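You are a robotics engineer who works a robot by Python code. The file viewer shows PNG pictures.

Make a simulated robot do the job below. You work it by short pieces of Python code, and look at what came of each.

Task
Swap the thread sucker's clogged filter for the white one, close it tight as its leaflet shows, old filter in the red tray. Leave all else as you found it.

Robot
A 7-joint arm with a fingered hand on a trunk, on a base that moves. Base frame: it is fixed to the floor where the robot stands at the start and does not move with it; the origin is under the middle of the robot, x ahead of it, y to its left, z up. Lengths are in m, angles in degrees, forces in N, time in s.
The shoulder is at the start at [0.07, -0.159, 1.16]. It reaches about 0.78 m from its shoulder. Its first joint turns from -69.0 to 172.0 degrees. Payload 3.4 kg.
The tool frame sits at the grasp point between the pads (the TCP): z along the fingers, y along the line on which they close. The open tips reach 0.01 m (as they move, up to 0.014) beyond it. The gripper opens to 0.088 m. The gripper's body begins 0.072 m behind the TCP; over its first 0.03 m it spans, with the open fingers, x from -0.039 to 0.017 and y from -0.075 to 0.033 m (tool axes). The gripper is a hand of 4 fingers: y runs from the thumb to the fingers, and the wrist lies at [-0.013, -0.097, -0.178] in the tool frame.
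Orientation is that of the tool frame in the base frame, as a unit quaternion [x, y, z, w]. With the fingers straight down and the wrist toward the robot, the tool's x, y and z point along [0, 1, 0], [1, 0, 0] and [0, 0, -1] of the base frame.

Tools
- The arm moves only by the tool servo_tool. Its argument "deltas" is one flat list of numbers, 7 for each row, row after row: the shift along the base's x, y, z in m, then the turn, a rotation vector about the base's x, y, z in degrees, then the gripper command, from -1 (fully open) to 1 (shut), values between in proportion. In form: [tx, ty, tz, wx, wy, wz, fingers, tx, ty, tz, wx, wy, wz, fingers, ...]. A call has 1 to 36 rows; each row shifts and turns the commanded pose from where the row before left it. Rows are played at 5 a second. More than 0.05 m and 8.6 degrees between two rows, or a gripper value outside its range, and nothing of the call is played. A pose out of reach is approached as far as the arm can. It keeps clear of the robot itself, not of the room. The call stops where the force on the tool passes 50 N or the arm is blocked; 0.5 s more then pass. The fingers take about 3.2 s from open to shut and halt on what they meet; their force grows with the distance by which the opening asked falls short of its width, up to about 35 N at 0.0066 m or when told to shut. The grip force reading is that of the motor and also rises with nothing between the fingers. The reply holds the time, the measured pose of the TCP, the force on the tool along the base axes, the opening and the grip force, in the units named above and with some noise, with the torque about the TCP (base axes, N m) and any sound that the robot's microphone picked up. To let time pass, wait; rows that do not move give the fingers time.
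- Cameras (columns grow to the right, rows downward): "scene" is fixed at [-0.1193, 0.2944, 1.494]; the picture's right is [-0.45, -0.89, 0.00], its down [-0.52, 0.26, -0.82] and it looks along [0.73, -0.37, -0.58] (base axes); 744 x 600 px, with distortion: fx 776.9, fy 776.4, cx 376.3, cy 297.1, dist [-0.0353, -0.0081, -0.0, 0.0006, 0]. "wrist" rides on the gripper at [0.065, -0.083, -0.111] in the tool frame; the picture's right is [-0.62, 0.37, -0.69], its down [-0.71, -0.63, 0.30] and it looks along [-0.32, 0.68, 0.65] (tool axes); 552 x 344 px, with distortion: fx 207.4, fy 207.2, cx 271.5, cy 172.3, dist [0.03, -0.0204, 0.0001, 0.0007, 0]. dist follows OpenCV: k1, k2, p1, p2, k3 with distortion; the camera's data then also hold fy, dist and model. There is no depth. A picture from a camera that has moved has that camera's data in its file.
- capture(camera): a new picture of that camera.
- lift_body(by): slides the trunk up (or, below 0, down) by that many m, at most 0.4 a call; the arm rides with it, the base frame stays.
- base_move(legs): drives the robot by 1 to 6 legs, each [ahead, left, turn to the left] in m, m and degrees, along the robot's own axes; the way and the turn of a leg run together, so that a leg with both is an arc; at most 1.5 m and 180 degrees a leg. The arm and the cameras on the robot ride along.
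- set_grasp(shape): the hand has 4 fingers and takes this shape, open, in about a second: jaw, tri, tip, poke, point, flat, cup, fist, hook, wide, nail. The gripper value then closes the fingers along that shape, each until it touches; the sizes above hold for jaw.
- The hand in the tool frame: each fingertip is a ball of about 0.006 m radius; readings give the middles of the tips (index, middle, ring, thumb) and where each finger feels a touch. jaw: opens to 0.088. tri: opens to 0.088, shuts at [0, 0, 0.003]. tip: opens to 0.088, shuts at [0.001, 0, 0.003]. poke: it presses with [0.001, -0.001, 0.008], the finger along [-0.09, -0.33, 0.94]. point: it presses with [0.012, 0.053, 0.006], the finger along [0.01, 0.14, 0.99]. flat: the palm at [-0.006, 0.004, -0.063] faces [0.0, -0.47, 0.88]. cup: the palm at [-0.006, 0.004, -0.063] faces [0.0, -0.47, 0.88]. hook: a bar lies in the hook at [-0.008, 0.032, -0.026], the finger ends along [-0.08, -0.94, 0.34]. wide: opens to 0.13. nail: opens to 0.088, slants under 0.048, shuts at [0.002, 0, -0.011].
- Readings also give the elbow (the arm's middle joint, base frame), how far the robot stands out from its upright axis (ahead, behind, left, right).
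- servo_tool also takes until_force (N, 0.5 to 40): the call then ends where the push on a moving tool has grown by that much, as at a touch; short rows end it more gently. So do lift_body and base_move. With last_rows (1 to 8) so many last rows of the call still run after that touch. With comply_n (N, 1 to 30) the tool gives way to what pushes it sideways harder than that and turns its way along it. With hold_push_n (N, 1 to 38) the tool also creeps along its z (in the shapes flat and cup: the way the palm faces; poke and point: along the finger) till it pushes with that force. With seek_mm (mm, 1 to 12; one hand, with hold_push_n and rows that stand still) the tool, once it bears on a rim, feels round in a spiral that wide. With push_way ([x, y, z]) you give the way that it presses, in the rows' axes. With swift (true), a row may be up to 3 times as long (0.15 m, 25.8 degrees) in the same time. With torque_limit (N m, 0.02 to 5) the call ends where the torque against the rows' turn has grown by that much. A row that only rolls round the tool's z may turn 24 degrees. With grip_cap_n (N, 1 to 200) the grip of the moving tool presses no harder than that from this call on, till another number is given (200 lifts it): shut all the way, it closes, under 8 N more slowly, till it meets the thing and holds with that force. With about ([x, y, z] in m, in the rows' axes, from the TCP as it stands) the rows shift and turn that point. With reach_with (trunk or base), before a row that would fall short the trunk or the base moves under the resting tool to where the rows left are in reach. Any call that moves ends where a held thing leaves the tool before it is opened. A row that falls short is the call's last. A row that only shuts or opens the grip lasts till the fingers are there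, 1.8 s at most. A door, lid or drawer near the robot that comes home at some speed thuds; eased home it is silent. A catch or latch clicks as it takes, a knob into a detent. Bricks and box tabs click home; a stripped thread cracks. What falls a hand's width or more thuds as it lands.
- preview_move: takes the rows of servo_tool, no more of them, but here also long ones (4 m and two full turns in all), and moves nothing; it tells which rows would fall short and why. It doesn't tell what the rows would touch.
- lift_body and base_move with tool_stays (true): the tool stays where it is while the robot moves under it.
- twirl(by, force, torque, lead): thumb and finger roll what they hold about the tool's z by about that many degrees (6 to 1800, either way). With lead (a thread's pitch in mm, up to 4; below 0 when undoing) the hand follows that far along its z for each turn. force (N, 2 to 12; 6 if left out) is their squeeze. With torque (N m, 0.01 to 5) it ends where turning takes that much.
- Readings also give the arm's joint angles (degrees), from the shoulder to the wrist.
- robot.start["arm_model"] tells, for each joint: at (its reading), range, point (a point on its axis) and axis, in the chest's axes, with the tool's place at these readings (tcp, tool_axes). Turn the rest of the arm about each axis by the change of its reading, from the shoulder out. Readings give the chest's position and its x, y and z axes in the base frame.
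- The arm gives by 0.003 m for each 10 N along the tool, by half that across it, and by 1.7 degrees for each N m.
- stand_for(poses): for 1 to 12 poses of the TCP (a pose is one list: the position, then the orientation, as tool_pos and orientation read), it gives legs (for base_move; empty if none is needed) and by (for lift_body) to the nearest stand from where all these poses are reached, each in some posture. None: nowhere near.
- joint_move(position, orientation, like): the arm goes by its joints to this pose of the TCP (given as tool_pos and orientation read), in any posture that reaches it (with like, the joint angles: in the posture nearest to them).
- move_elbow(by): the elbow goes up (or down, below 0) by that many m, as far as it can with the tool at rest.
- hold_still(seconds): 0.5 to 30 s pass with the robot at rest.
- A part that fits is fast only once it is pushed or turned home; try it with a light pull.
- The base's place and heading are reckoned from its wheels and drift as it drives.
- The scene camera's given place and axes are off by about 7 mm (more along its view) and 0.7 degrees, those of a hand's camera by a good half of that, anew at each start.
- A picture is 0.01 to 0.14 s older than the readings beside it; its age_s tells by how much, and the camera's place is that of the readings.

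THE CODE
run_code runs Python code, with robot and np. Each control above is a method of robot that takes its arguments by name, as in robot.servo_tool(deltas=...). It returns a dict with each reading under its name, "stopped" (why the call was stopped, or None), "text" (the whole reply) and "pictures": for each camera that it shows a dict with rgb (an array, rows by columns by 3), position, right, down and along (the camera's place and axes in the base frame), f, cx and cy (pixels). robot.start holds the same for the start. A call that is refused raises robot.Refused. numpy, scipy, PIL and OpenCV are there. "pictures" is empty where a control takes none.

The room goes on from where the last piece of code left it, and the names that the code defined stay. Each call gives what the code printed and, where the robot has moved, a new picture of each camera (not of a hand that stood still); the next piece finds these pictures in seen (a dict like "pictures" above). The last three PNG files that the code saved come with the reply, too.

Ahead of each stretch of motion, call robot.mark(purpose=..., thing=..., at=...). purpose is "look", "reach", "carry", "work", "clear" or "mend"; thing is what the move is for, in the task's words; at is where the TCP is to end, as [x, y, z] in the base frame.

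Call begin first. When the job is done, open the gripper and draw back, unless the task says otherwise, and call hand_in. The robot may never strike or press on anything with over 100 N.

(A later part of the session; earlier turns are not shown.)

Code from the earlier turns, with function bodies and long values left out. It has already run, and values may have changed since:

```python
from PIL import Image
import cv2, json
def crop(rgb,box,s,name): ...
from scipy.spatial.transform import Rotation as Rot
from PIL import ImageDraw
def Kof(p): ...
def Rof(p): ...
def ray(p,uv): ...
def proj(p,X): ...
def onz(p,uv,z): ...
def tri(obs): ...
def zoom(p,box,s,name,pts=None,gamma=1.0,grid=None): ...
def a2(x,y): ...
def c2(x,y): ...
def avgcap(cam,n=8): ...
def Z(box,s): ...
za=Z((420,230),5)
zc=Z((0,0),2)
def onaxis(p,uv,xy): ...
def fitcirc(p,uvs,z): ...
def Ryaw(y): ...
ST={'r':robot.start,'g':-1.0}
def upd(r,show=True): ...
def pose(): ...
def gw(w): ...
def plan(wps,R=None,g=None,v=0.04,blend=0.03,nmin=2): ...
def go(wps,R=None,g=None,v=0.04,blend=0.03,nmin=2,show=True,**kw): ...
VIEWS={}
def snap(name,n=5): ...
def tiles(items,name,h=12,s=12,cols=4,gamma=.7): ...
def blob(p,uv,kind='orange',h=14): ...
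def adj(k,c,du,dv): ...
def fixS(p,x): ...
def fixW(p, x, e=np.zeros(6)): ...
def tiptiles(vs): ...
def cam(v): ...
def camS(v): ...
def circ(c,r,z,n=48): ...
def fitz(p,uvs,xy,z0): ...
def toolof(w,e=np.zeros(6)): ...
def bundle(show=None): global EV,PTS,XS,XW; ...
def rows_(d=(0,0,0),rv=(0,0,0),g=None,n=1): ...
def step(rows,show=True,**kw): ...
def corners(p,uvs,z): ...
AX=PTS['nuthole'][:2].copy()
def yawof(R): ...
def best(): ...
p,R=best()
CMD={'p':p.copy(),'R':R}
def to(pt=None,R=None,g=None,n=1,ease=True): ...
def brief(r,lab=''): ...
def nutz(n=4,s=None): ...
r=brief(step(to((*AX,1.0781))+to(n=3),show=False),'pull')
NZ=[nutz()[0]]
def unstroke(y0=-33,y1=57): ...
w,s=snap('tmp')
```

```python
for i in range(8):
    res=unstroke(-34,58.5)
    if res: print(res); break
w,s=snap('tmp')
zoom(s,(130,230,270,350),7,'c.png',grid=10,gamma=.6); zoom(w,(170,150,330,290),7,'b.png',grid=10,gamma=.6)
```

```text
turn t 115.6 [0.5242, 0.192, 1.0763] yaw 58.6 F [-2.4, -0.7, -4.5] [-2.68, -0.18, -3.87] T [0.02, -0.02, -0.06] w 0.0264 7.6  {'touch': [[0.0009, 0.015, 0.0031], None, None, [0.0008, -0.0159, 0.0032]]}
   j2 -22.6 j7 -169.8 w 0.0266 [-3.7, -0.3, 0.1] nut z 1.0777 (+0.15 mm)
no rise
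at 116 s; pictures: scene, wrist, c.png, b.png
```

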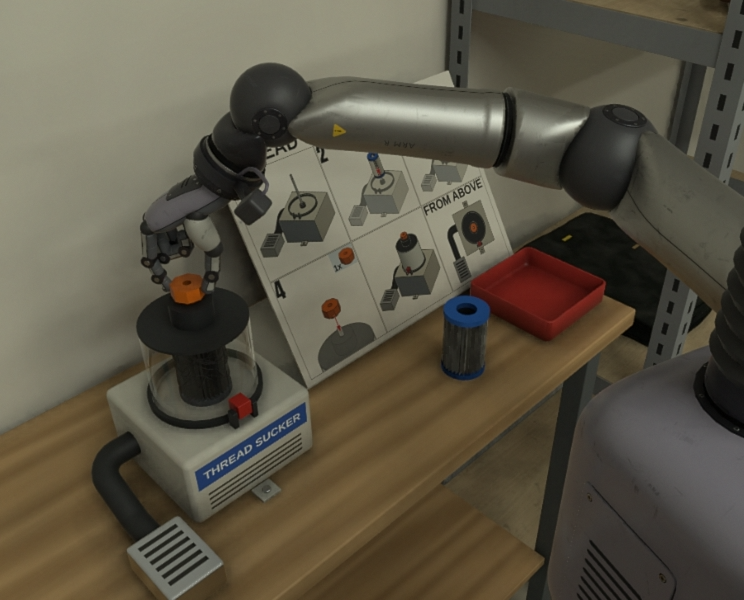

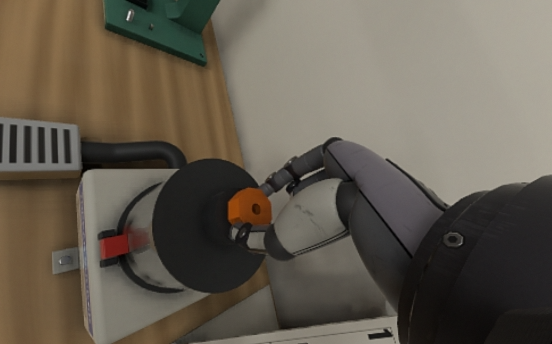

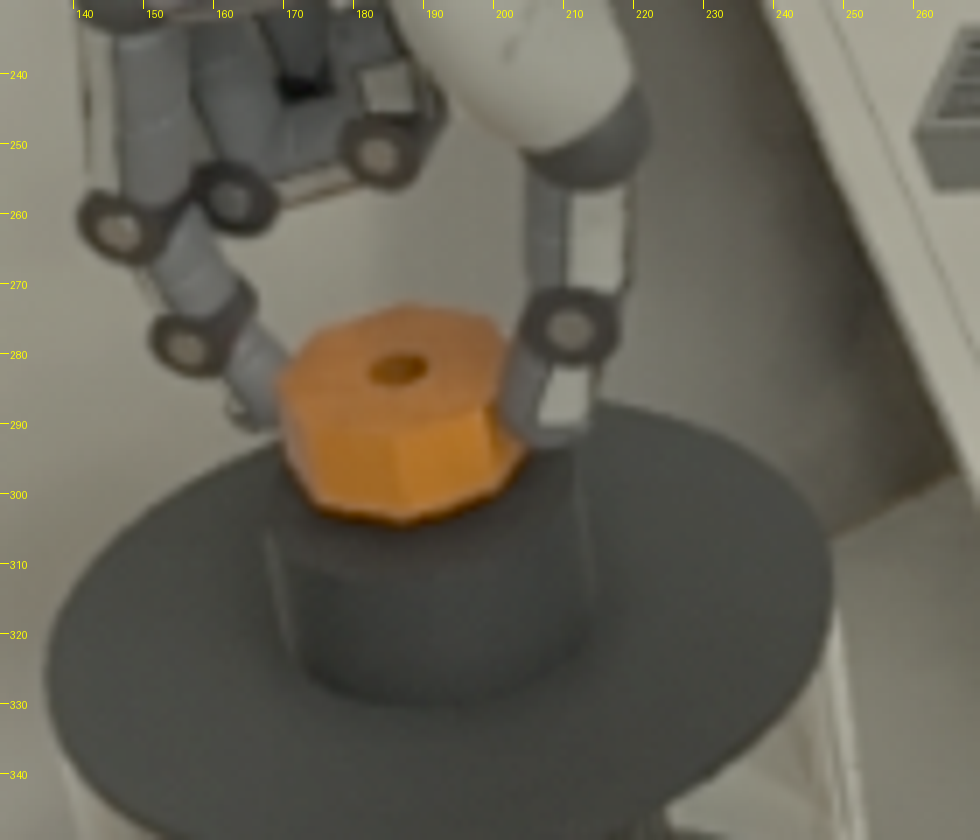

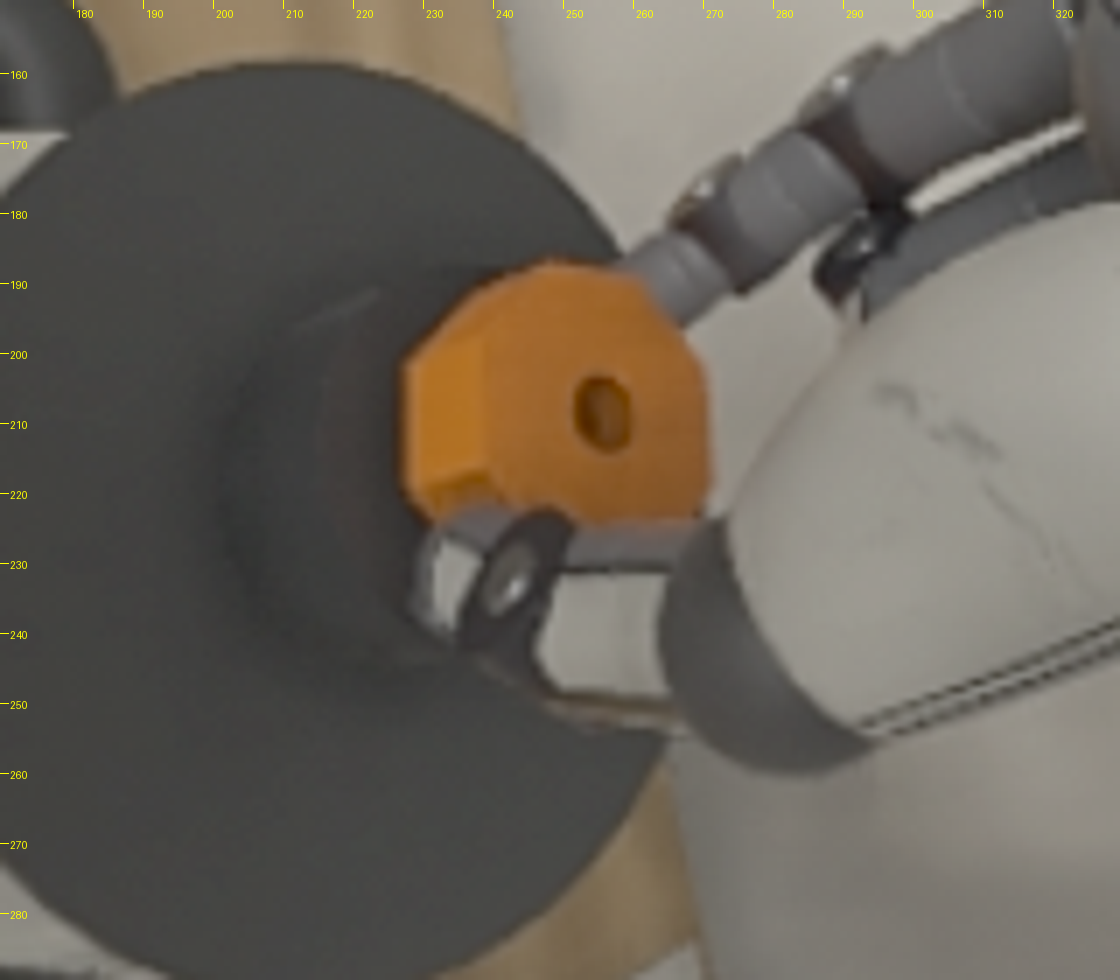

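```python
AXc=AX+[-0.0006,0]
def unstroke(y0=-33,y1=58.5):
    zt=NZ[-1]-0.0025
    rows=to((*AXc,zt))+to(g=gw(0.043))+to(R=Ryaw(y0),n=6)+to(g=gw(0.022))
    r=step(rows,show=False)
    if r['stopped'] or 'short' in r['text']: print(r['text']); return 'stop'
    j=r['joint angles']; w0=r['width']; f0=r['force']
    rows=to(R=Ryaw(y1),n=8)+to((*AXc,zt+0.004))+to(n=2)
    r=brief(step(rows,show=False),'turn'); NZ.append(nutz(6)[0]); print('   j2',j[1],'j7',r['joint angles'][6],'w',w0,f0,'nut z %.4f (+%.2f mm)'%(NZ[-1],1000*(NZ[-1]-NZ[-2])))
    if r['stopped']: return 'stop'
    if NZ[-1]-NZ[-2]>0.0014 or r['mean force'][2]>-1.0: return 'free?'
    if NZ[-1]-NZ[-4]<0.0004: return 'no rise'
for i in range(8):
    res=unstroke()
    if res: print(res); break
w,s=snap('tmp')
zoom(s,(130,230,270,350),7,'c.png',grid=10,gamma=.6); zoom(w,(170,150,330,290),7,'b.png',grid=10,gamma=.6)
```

```text
turn t 122.4 [0.5235, 0.1928, 1.0758] yaw 58.3 F [-0.6, 0.1, -5.8] [-0.45, -0.37, -4.0] T [0.0, 0.0, -0.06] w 0.0251 8.3  {'touch': [[0.001, 0.0153, 0.0037], None, None, [0.0015, -0.0174, 0.003]]}
   j2 -21.6 j7 -169.3 w 0.0254 [0.1, -0.5, 0.1] nut z 1.0780 (+0.32 mm)
turn t 129.2 [0.5241, 0.1928, 1.0774] yaw 58.7 F [-1.7, 2.1, -6.3] [-1.55, 1.81, -6.21] T [0.03, 0.03, -0.06] w 0.0276 8.2  {'touch': [[0.001, 0.0155, 0.0028], None, None, [0.0002, -0.017, 0.0027]]}
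   j2 -22.3 j7 -169.4 w 0.0275 [-0.2, -0.6, 0.3] nut z 1.0785 (+0.44 mm)
turn t 136.4 [0.5222, 0.193, 1.0778] yaw 58.3 F [0.5, 1.8, -1.8] [0.25, 1.59, -1.05] T [0.03, -0.01, 0.0] w 0.0267 7.4  {'touch': [[0.0012, 0.016, 0.0025], None, None, [0.0001, -0.0151, 0.0021]]}
   j2 -22.1 j7 -169.0 w 0.0267 [0.5, -0.7, 0.1] nut z 1.0787 (+0.25 mm)
turn t 143.2 [0.523, 0.1927, 1.0777] yaw 58.7 F [-1.1, -0.1, -4.9] [-1.01, -0.45, -4.48] T [0.02, 0.0, -0.03] w 0.0263 8.1  {'touch': [[0.0001, 0.0159, 0.0025], None, None, [-0.0005, -0.0161, 0.0031]]}
   j2 -21.9 j7 -169.6 w 0.0285 [1.1, -1.4, 0.2] nut z 1.0791 (+0.37 mm)
turn t 149.8 [0.5232, 0.1928, 1.0767] yaw 58.4 F [-1.8, -1.5, -6.6] [-1.74, -1.54, -6.03] T [0.03, 0.0, -0.07] w 0.0271 7.8  {'touch': [[0.0002, 0.0163, 0.0028], None, None, [0.001, -0.0153, 0.0026]]}
   j2 -22.1 j7 -169.4 w 0.0257 [-1.3, 0.2, -0.5] nut z 1.0794 (+0.34 mm)
turn t 156.6 [0.5229, 0.193, 1.0787] yaw 58.4 F [-1.6, 0.0, -4.5] [-1.87, -0.28, -3.0] T [0.0, 0.02, -0.08] w 0.0272 8.3  {'touch': [[0.0007, 0.0151, 0.0024], None, None, [0.0002, -0.016, 0.0017]]}
   j2 -21.9 j7 -169.8 w 0.0271 [1.6, -2.1, -0.4] nut z 1.0799 (+0.46 mm)
turn t 163.4 [0.5235, 0.1928, 1.0784] yaw 58.4 F [0.8, 0.7, -5.1] [1.58, -1.03, -4.28] T [-0.01, 0.01, -0.02] w 0.0274 7.8  {'touch': [[0.0009, 0.0151, 0.003], None, None, [-0.0004, -0.0159, 0.002]]}
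   j2 -21.7 j7 -169.3 w 0.028 [0.0, -0.7, 0.3] nut z 1.0802 (+0.29 mm)
turn t 170.2 [0.5228, 0.1939, 1.0785] yaw 58.6 F [-0.1, -0.1, -7.3] [-0.34, -0.58, -6.91] T [0.05, -0.01, 0.0] w 0.027 7.9  {'touch': [[-0.0003, 0.0151, 0.0027], None, None, [-0.001, -0.0162, 0.0027]]}
   j2 -22.1 j7 -169.5 w 0.0285 [1.4, -0.8, 0.0] nut z 1.0804 (+0.25 mm)
at 170 s; pictures: scene, wrist, c.png, b.png
```

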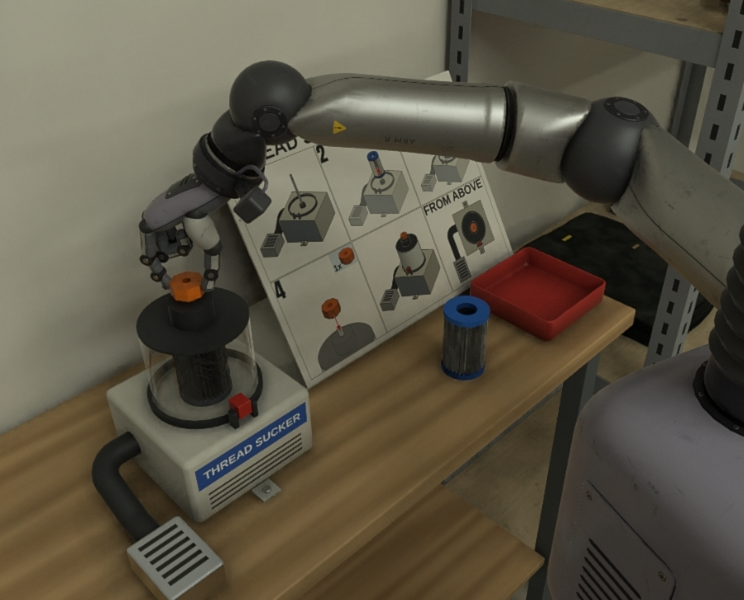

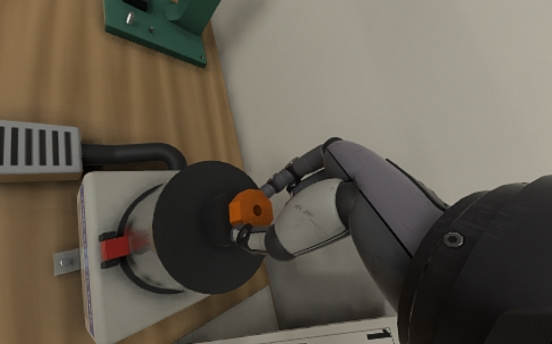

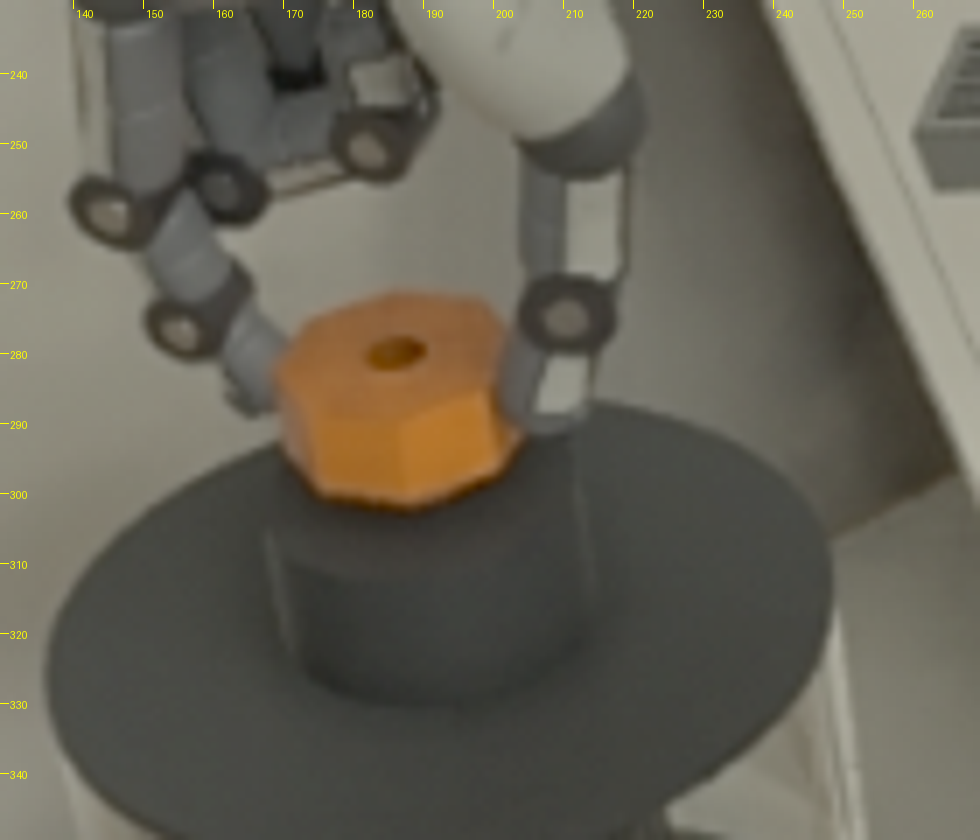

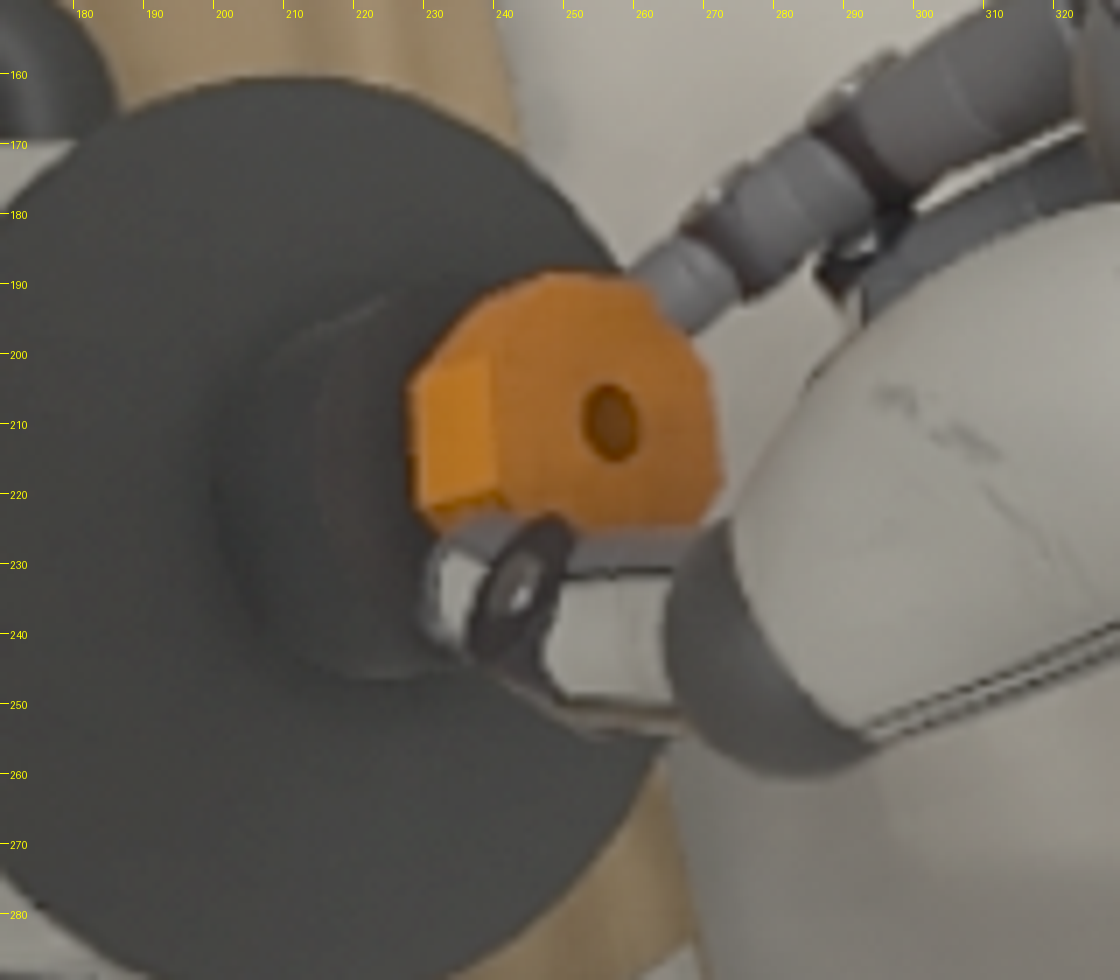

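```python
for i in range(10):
    res=unstroke()
    if res: print(res); break
w,s=snap('tmp')
zoom(s,(130,230,270,350),7,'c.png',grid=10,gamma=.6); zoom(w,(170,150,330,290),7,'b.png',grid=10,gamma=.6)
```

```text
turn t 177.4 [0.5234, 0.1924, 1.0814] yaw 58.4 F [-1.4, -0.5, -1.2] [-0.53, 0.06, -0.69] T [0.01, 0.03, 0.01] w 0.0272 8.0  {'touch': [[-0.0002, 0.016, 0.0033], None, None, [0.0, -0.0151, 0.002]]}
   j2 -21.8 j7 -169.6 w 0.0272 [0.3, 0.7, -0.7] nut z 1.0842 (+3.79 mm)
free?
at 177 s; pictures: scene, wrist, c.png, b.png
```

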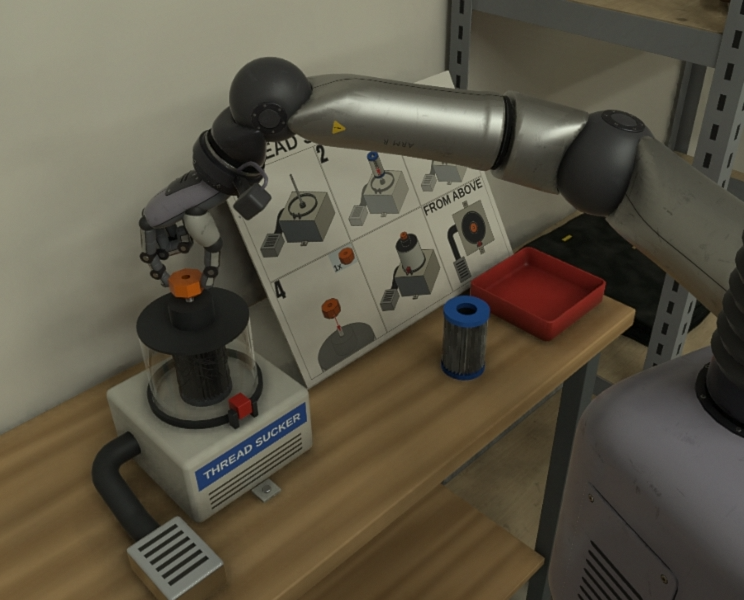

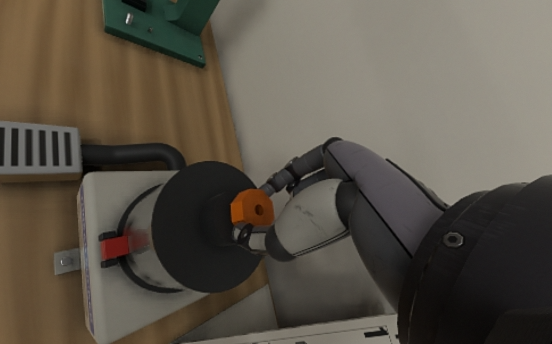

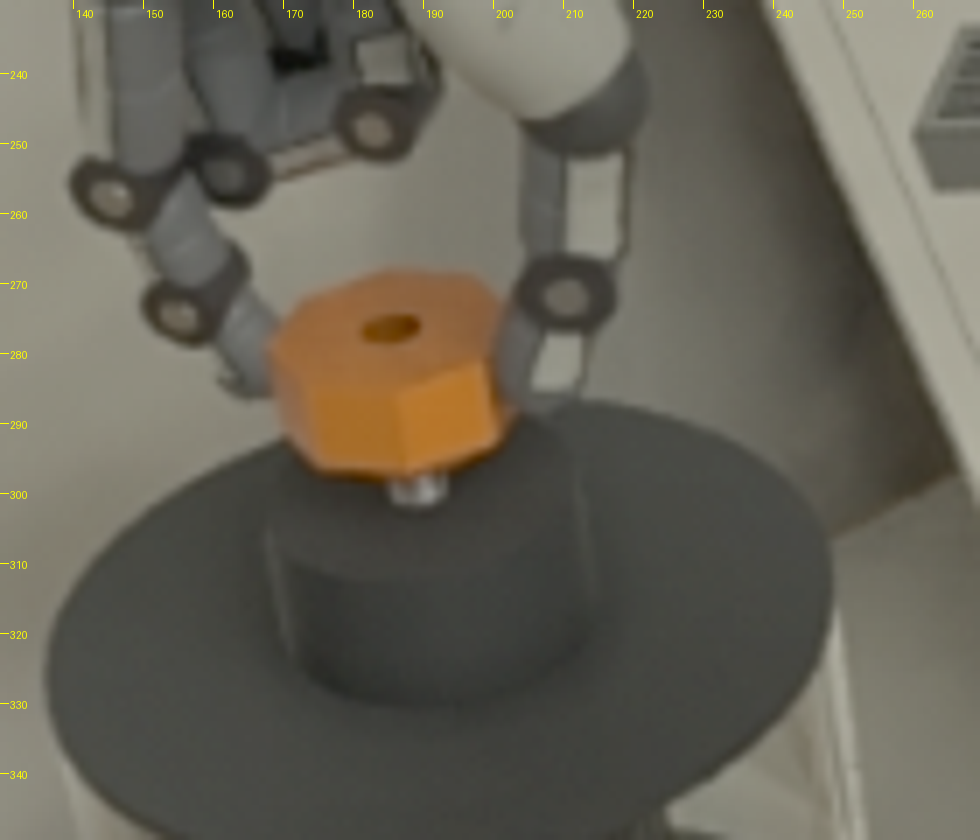

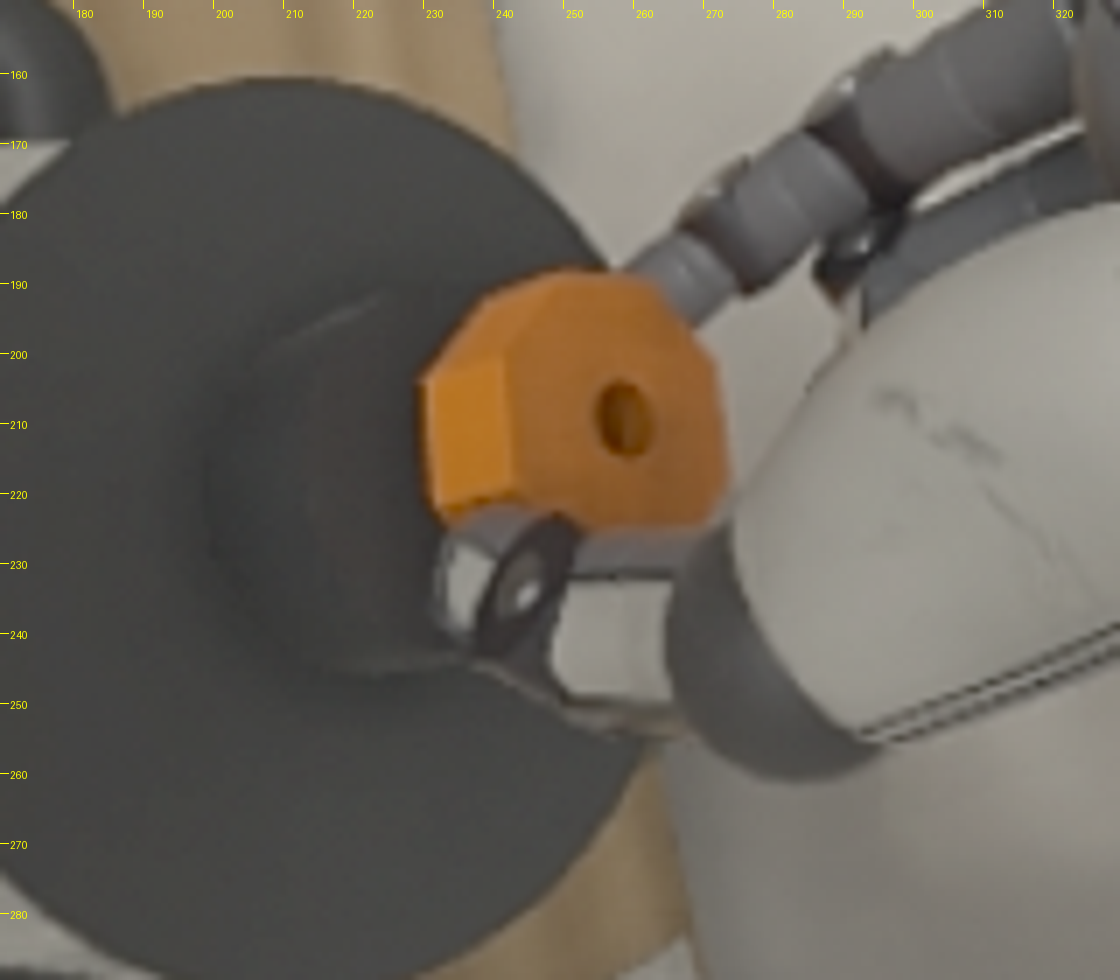

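```python
VIEWS['nutfree']=VIEWS['tmp']; NUTREF=dict(p=CMD['p'].copy(),R=CMD['R'],z=NZ[-1]); print(NUTREF['p'])
Sx=cam('S'); ZT=0.851
def topview(p,z,x0=.3,x1=.8,y0=-.45,y1=.4,res=.0007,name='a.png',marks=()):
    xs=np.arange(x1,x0,-res); ys=np.arange(y1,y0,-res); Y,X=np.meshgrid(ys,xs)
    uv=proj(p,np.c_[X.ravel(),Y.ravel(),np.full(X.size,z)]).reshape(*X.shape,2).astype(np.float32)
    im=Image.fromarray(cv2.remap((255*(p['rgb']/255.)**.7).astype(np.uint8),uv[...,0],uv[...,1],cv2.INTER_CUBIC)); d=ImageDraw.Draw(im)
    for (x,y,r) in marks: u,v=(y1-y)/res,(x1-x)/res; d.ellipse([u-r/res,v-r/res,u+r/res,v+r/res],outline=(0,255,0))
    for x in np.arange(np.ceil(x0*20)/20,x1,.05): d.text((0,(x1-x)/res-5),'-%.2f'%x,fill=(255,255,0))
    for y in np.arange(np.ceil(y0*20)/20,y1,.05): d.text(((y1-y)/res,0),'|%.2f'%y,fill=(255,255,0))
    im.save(name)
topview(Sx,ZT,marks=[(0.42,0.06,.017),(0.497,-0.012,.057),(*PTS['fhole'][:2],.028),(*AX,.06)])
print('box FR',onz(Sx,zc(626,893),ZT),'FL',onz(Sx,zc(398,1046),ZT))
TR=np.array([onz(Sx,za(*a),ZT+.035) for a in[(655,462),(928,262),(540,87),(258,265)]]); print(TR,TR.mean(0), onz(Sx,za(638,556),ZT))
```

```text
[0.5227 0.1925 1.0819]
box FR [0.4749 0.0941 0.851 ] FL [0.4275 0.2405 0.851 ]
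[[ 0.508  -0.2566  0.886 ]
 [ 0.5491 -0.381   0.886 ]
 [ 0.6755 -0.3384  0.886 ]
 [ 0.6328 -0.2127  0.886 ]] [ 0.5914 -0.2972  0.886 ] [ 0.512  -0.2591  0.851 ]
at 177 s; pictures: a.png
```

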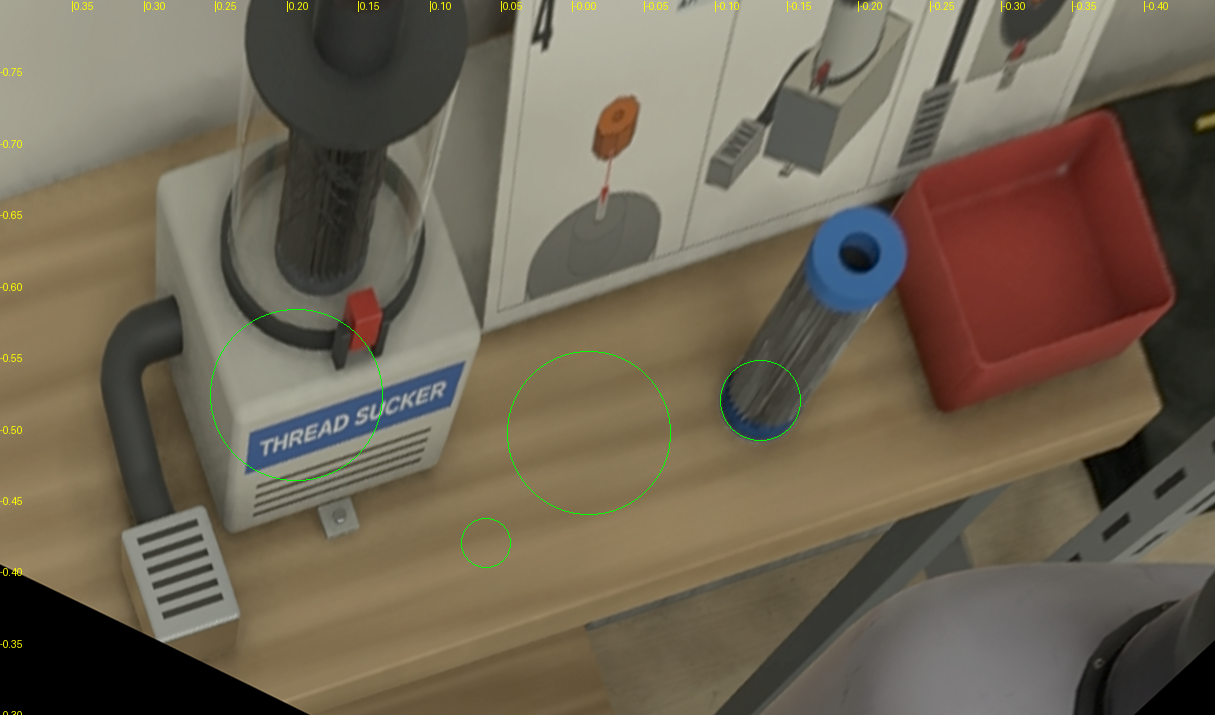

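```python
def path(wps,R=None,g=None,v=0.04,blend=0.03,nmin=2,turn=(0,1),gspan=(0,1),ramp=3):
    P=[CMD['p']]+[np.array(w,float) for w in wps]; pts=[P[0]]
    for i in range(1,len(P)-1):
        a,b,c=P[i-1],P[i],P[i+1]; la,lc=np.linalg.norm(b-a),np.linalg.norm(c-b); bl=blend[i-1] if np.ndim(blend) else blend
        A=b+(a-b)/la*min(bl,la/2); Cc=b+(c-b)/lc*min(bl,lc/2)
        for t in np.linspace(0,1,12): pts.append((1-t)**2*A+2*t*(1-t)*b+t*t*Cc)
    pts.append(P[-1]); pts=np.array(pts); s=np.r_[0,np.cumsum(np.linalg.norm(np.diff(pts,axis=0),axis=1)+1e-9)]
    rv=np.zeros(3) if R is None else (R*CMD['R'].inv()).as_rotvec(degrees=True)
    n=nmin
    while True:
        w=np.minimum(1,np.minimum(np.arange(1,n+1),np.arange(n,0,-1))/float(ramp)); w/=w.sum(); u=np.r_[0,np.cumsum(w)]
        ur=np.clip((u-turn[0])/(turn[1]-turn[0]),0,1)
        if (w.max()*s[-1]<=v and np.diff(ur).max()*np.linalg.norm(rv)<=7.5) or n>=36: break
        n+=1
    X=np.array([np.interp(u*s[-1],s,pts[:,k]) for k in range(3)]).T
    g0=ST['g']; g1=g0 if g is None else g; ug=np.clip((u-gspan[0])/(gspan[1]-gspan[0]),0,1); rows=[]
    for i in range(n): rows+=list(X[i+1]-X[i])+list(rv*(ur[i+1]-ur[i]))+[float(np.clip(g0+(g1-g0)*ug[i+1],-1,1))]
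    ST['g']=g1; CMD['p']=P[-1].copy()
    if R is not None: CMD['R']=R
    return [float(x) for x in rows]
def resync(): CMD['p'],CMD['R']=best()
NP=np.array([0.42,0.052])
robot.mark(purpose='carry',thing="the thread sucker's orange nut",at=[0.42,0.052,0.862])
rows=path([(*AXc,1.108),(0.435,0.075,1.085),(*NP,0.96),(*NP,0.874)],R=Ryaw(5),blend=[0.012,0.05,0.04],turn=(0.05,0.75),ramp=5)
pv=robot.preview_move(deltas=rows)['text']; print(len(rows)//7,pv)
if 'every row' in pv:
    r=brief(step(rows,show=False),'carry')
    w,s=snap('nutlow'); zoom(w,(170,150,330,290),7,'b.png',grid=10,gamma=.6)
```

```text
15 every row is in reach
fingertips at the last pose, as now bent (base frame): [[0.439, 0.054, 0.871], [0.418, 0.045, 0.923], [0.417, 0.031, 0.929], [0.4, 0.051, 0.872]]
carry t 180.9 [0.4186, 0.0531, 0.8735] yaw 5.1 F [0.4, 0.2, -0.7]  T [-0.01, 0.0, 0.01] w 0.0272 7.9  {'touch': [[-0.0003, 0.0163, 0.003], None, None, [-0.0005, -0.0151, 0.0015]]}
at 181 s; pictures: scene, wrist, b.png
```

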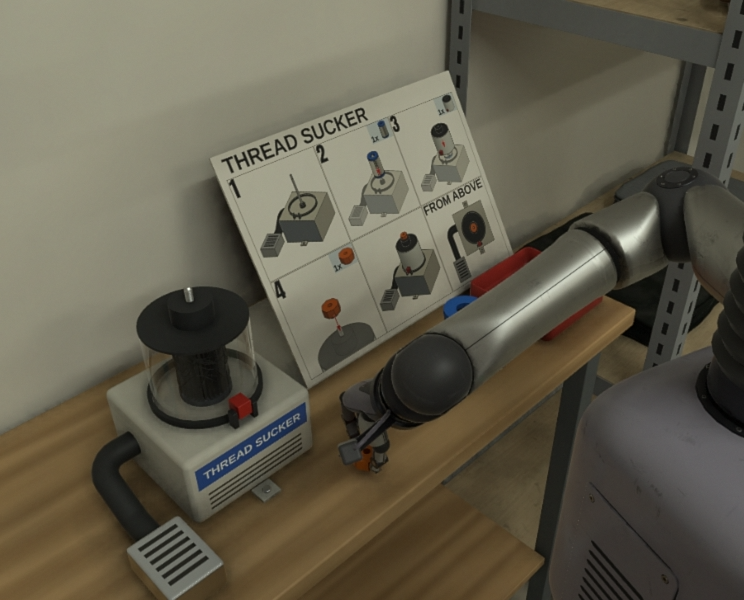

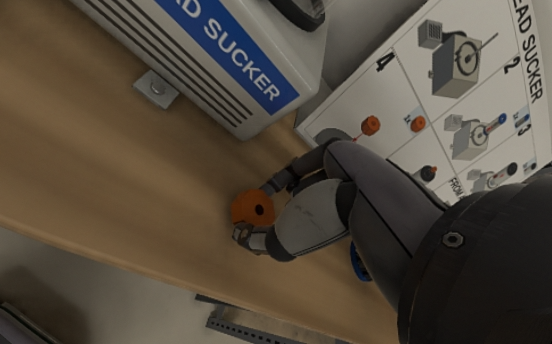

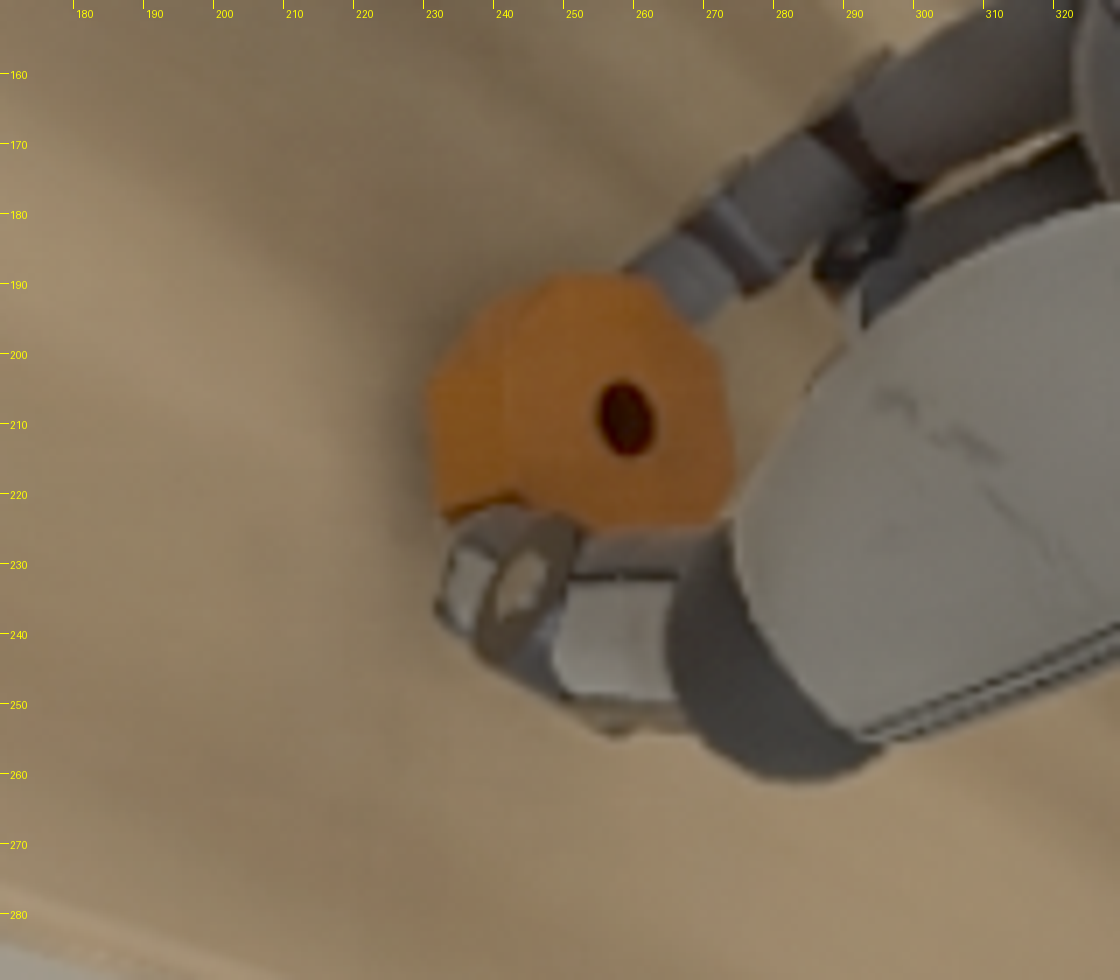

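```python
r=brief(step(to((*NP,0.856),n=7,ease=False),show=False,until_force=2.5),'down'); print(r['text'])
resync(); NUTSET=CMD['p'].copy(); print(NUTSET)
if r['stopped']:
    robot.mark(purpose='clear',thing="the thread sucker's orange nut",at=[0.42,0.052,0.90])
    r=brief(step(to(g=gw(0.045)),show=False),'open')
    w,s=snap('nutset'); zoom(w,(170,150,330,290),7,'b.png',grid=10,gamma=.6); zoom(s,(130,260,280,440),6,'c.png',grid=10,gamma=.6)
```

```text
down t 182.5 [0.418, 0.0531, 0.8656] yaw 5.1 F [-0.5, 0.3, 0.9]  T [0.03, 0.01, 0.0] w 0.0271 8.1 stopped in row 6: the force on the tool changed by as much as was asked; the commanded pose now lies on the row's line, as far along as the tool got {'touch': [[-0.0004, 0.0165, 0.0026], None, None, [0.0002, -0.0152, 0.0023]]}
time: 182.5
tool_pos: [0.418, 0.0531, 0.8656]
orientation: [0.675, 0.738, 0.002, 0.0]
force: [-0.5, 0.3, 0.9]
wrist_torque: [0.03, 0.01, 0.0]
width: 0.0271
finger_force: 8.1
shape: tip
fingertips: [[-0.0003, 0.0189, 0.0029], [-0.0071, -0.0026, -0.0489], [-0.0214, -0.0036, -0.054], [0.0002, -0.02, 0.0018]]
touch: [[-0.0004, 0.0165, 0.0026], -, -, [0.0002, -0.0152, 0.0023]]
joint angles: [85.6, 24.2, 71.2, 119.7, 38.0, 79.4, -77.9]
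elbow: [0.3345, -0.249, 1.1297]
joints allow a turn about the tool's z of: [290.0, -60.0]
trunk travel left (down, up): [-0.782, 0.058]
robot x, y, heading: [0.0003, 0.0015, 0.2]
stands out: [0.458, 0.225, 0.225, 0.313]
chest position: [0.001, 0.0003, 1.1585]
chest axes: [[1.0, 0.0, -0.0005], [0.0, 1.0, 0.0007], [0.0005, -0.0007, 1.0]]
stopped in row 6: the force on the tool changed by as much as was asked; the commanded pose now lies on the row's line, as far along as the tool got
[0.4189 0.0527 0.8657]
open t 184.0 [0.4185, 0.0514, 0.8656] yaw 5.1 F [0.3, -0.6, 0.3] [-0.26, 0.26, 0.41] T [-0.02, 0.02, -0.05] w 0.0445 0.0  {}
at 184 s; pictures: scene, wrist, b.png, c.png
```

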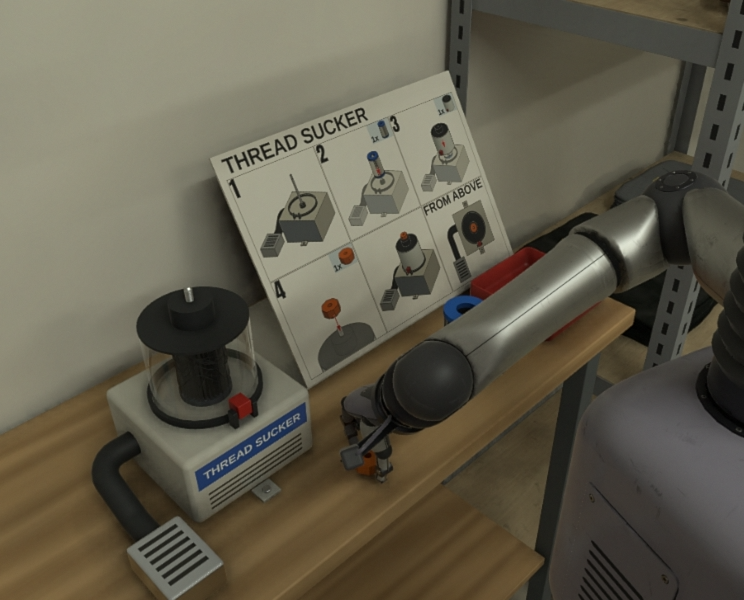

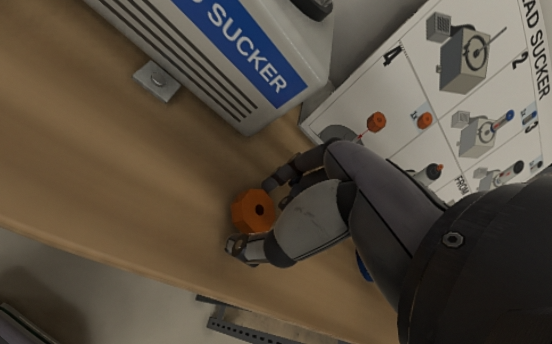

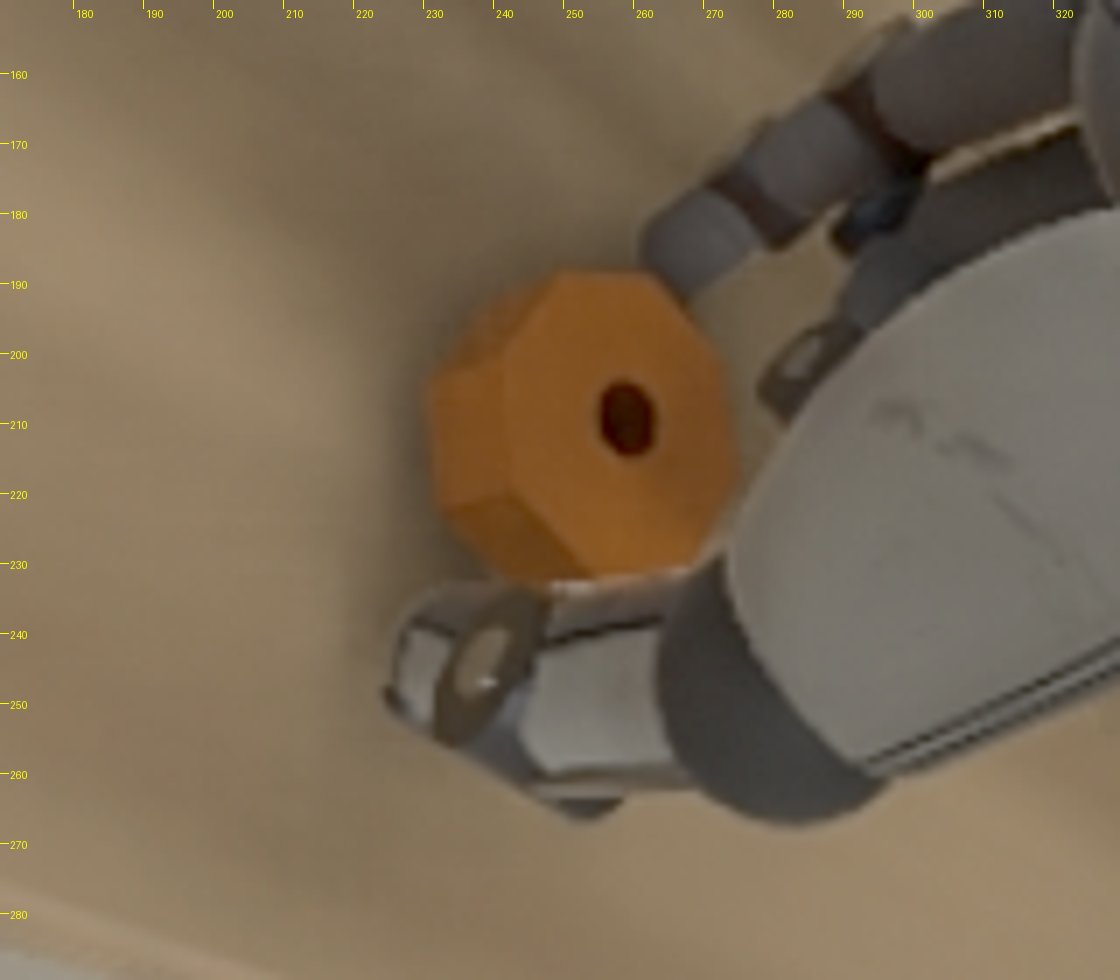

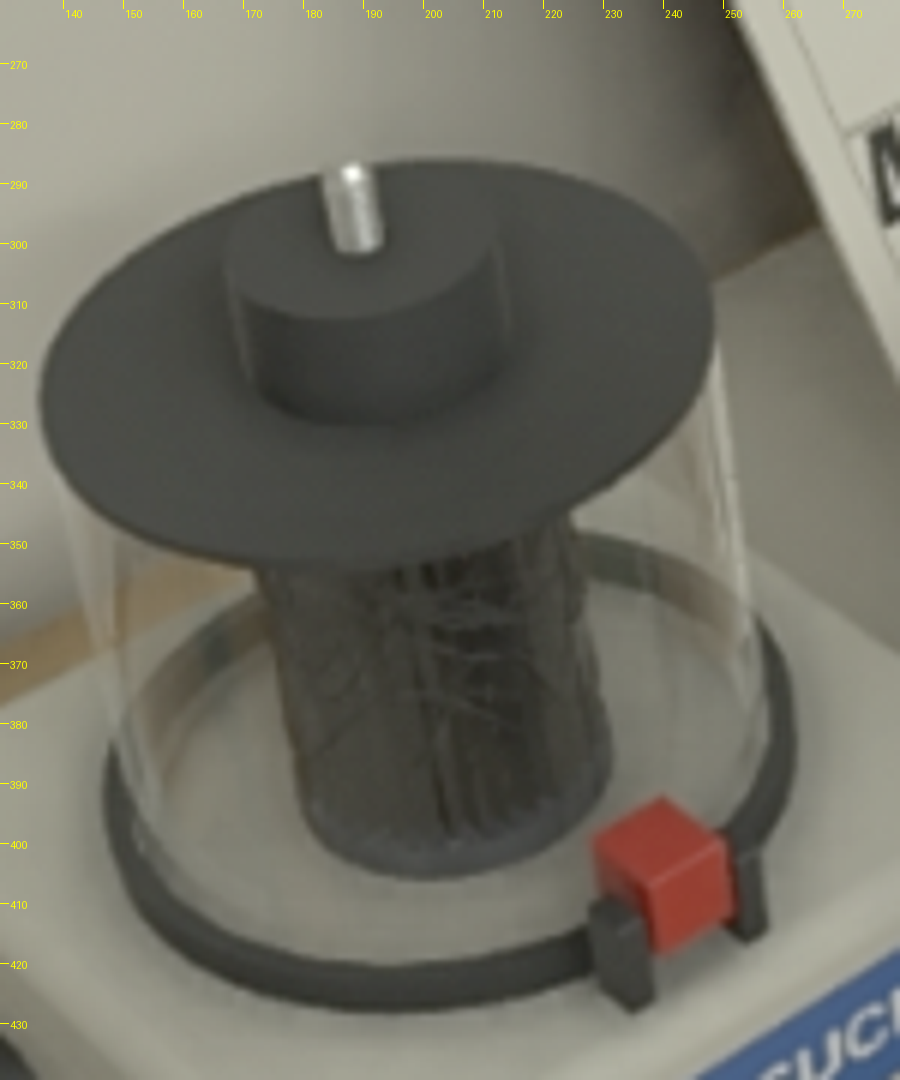

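```python
robot.mark(purpose='reach',thing="the thread sucker's cover",at=[0.523,0.1935,1.049])
rows=path([(*NUTSET[:2],0.95),(0.43,0.07,1.10),(0.523,0.1935,1.097)],R=Ryaw(17),g=gw(0.075),blend=[0.04,0.06],turn=(0.1,0.9),gspan=(0.1,1),ramp=4)
r=brief(step(rows,show=False),'up')
upd(robot.set_grasp(shape='tri')); ST['g']=-1
w,s=snap('c0')
```

```text
up t 187.1 [0.5236, 0.1915, 1.0973] yaw 16.8 F [0.3, 0.1, 0.2]  T [0.01, -0.01, -0.03] w 0.0738 0.0  {}
time: 188.0
tool_pos: [0.5237, 0.1914, 1.0972]
orientation: [0.596, 0.803, -0.001, 0.001]
force: [0.1, -0.4, -0.3]
wrist_torque: [-0.06, 0.0, -0.02]
width: 0.0786
finger_force: 0.1
shape: tri
fingertips: [[0.0075, 0.049, 0.0014], [-0.0077, 0.0438, 0.0037], [-0.0214, -0.0065, -0.0472], [0.0008, -0.0503, 0.0012]]
joint angles: [106.4, -1.5, 92.1, 73.7, 73.1, 77.4, -118.8]
--
at 189 s; pictures: scene, wrist
```

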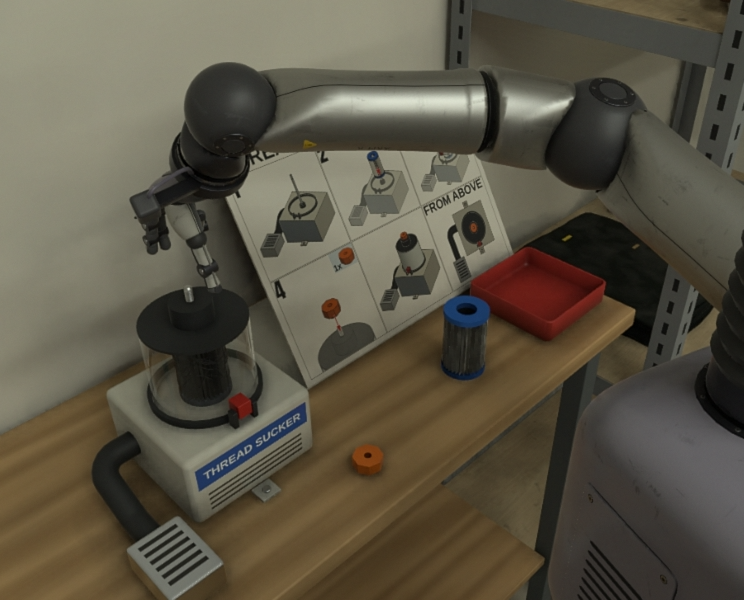

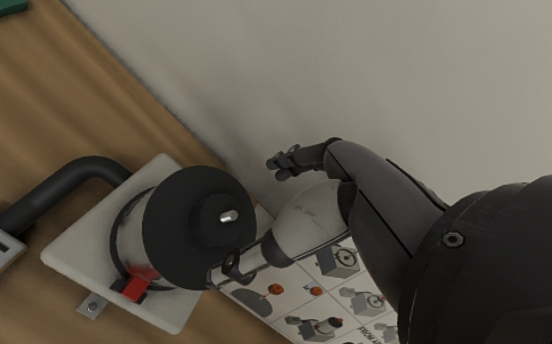

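```python
resync(); print(CMD['p'])
r=brief(step(path([(0.5232,0.1927,1.07),(0.5232,0.1927,1.0495)],R=Ryaw(17),g=gw(0.06),v=0.012),show=False),'down'); print(r['fingertips'])
w,s=snap('c1')
def rodtool(w,uv,z):
    t,R=toolof(w); return R.inv().apply(onz(fixW(w,XW),uv,z)-t)
zoom(w,(150,140,330,320),6,'a.png',grid=10,gamma=.55,pts=proj(fixW(w,XW),np.r_[circ(AX,.0213,1.0606),circ(AX,.0565,1.0345),[[*AX,1.073]]]))
if abs(r['force'][2])<2:
    r=brief(step(to(g=gw(0.03))+to(n=3),show=False,grip_cap_n=15),'shut'); print(r['fingertips'])
    w,s=snap('c2'); zoom(w,(150,140,330,320),6,'b.png',grid=10,gamma=.55); zoom(s,(130,260,280,440),6,'c.png',grid=10,gamma=.6)
```

```text
[0.5235 0.1908 1.098 ]
down t 193.3 [0.5229, 0.1941, 1.0483] yaw 16.8 F [0.1, 0.0, -0.2]  T [-0.01, -0.02, -0.03] w 0.0648 0.0  {}
[[0.0069, 0.0355, 0.0042], [-0.0082, 0.0345, 0.003], [-0.0214, -0.0065, -0.0472], [0.0006, -0.0384, 0.0036]]
shut t 194.9 [0.5231, 0.1944, 1.0484] yaw 16.8 F [0.1, 0.4, 1.2] [0.09, -0.04, -0.16] T [0.01, -0.02, 0.02] w 0.0355 10.4  {'touch': [[0.0061, 0.0174, 0.0028], [-0.0075, 0.0188, 0.0037], None, [-0.0009, -0.0227, 0.0022]]}
[[0.0071, 0.0215, 0.0027], [-0.0081, 0.0214, 0.0029], [-0.0206, -0.006, -0.051], [-0.0004, -0.0272, 0.0028]]
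at 195 s; pictures: scene, wrist, a.png, b.png, c.png
```

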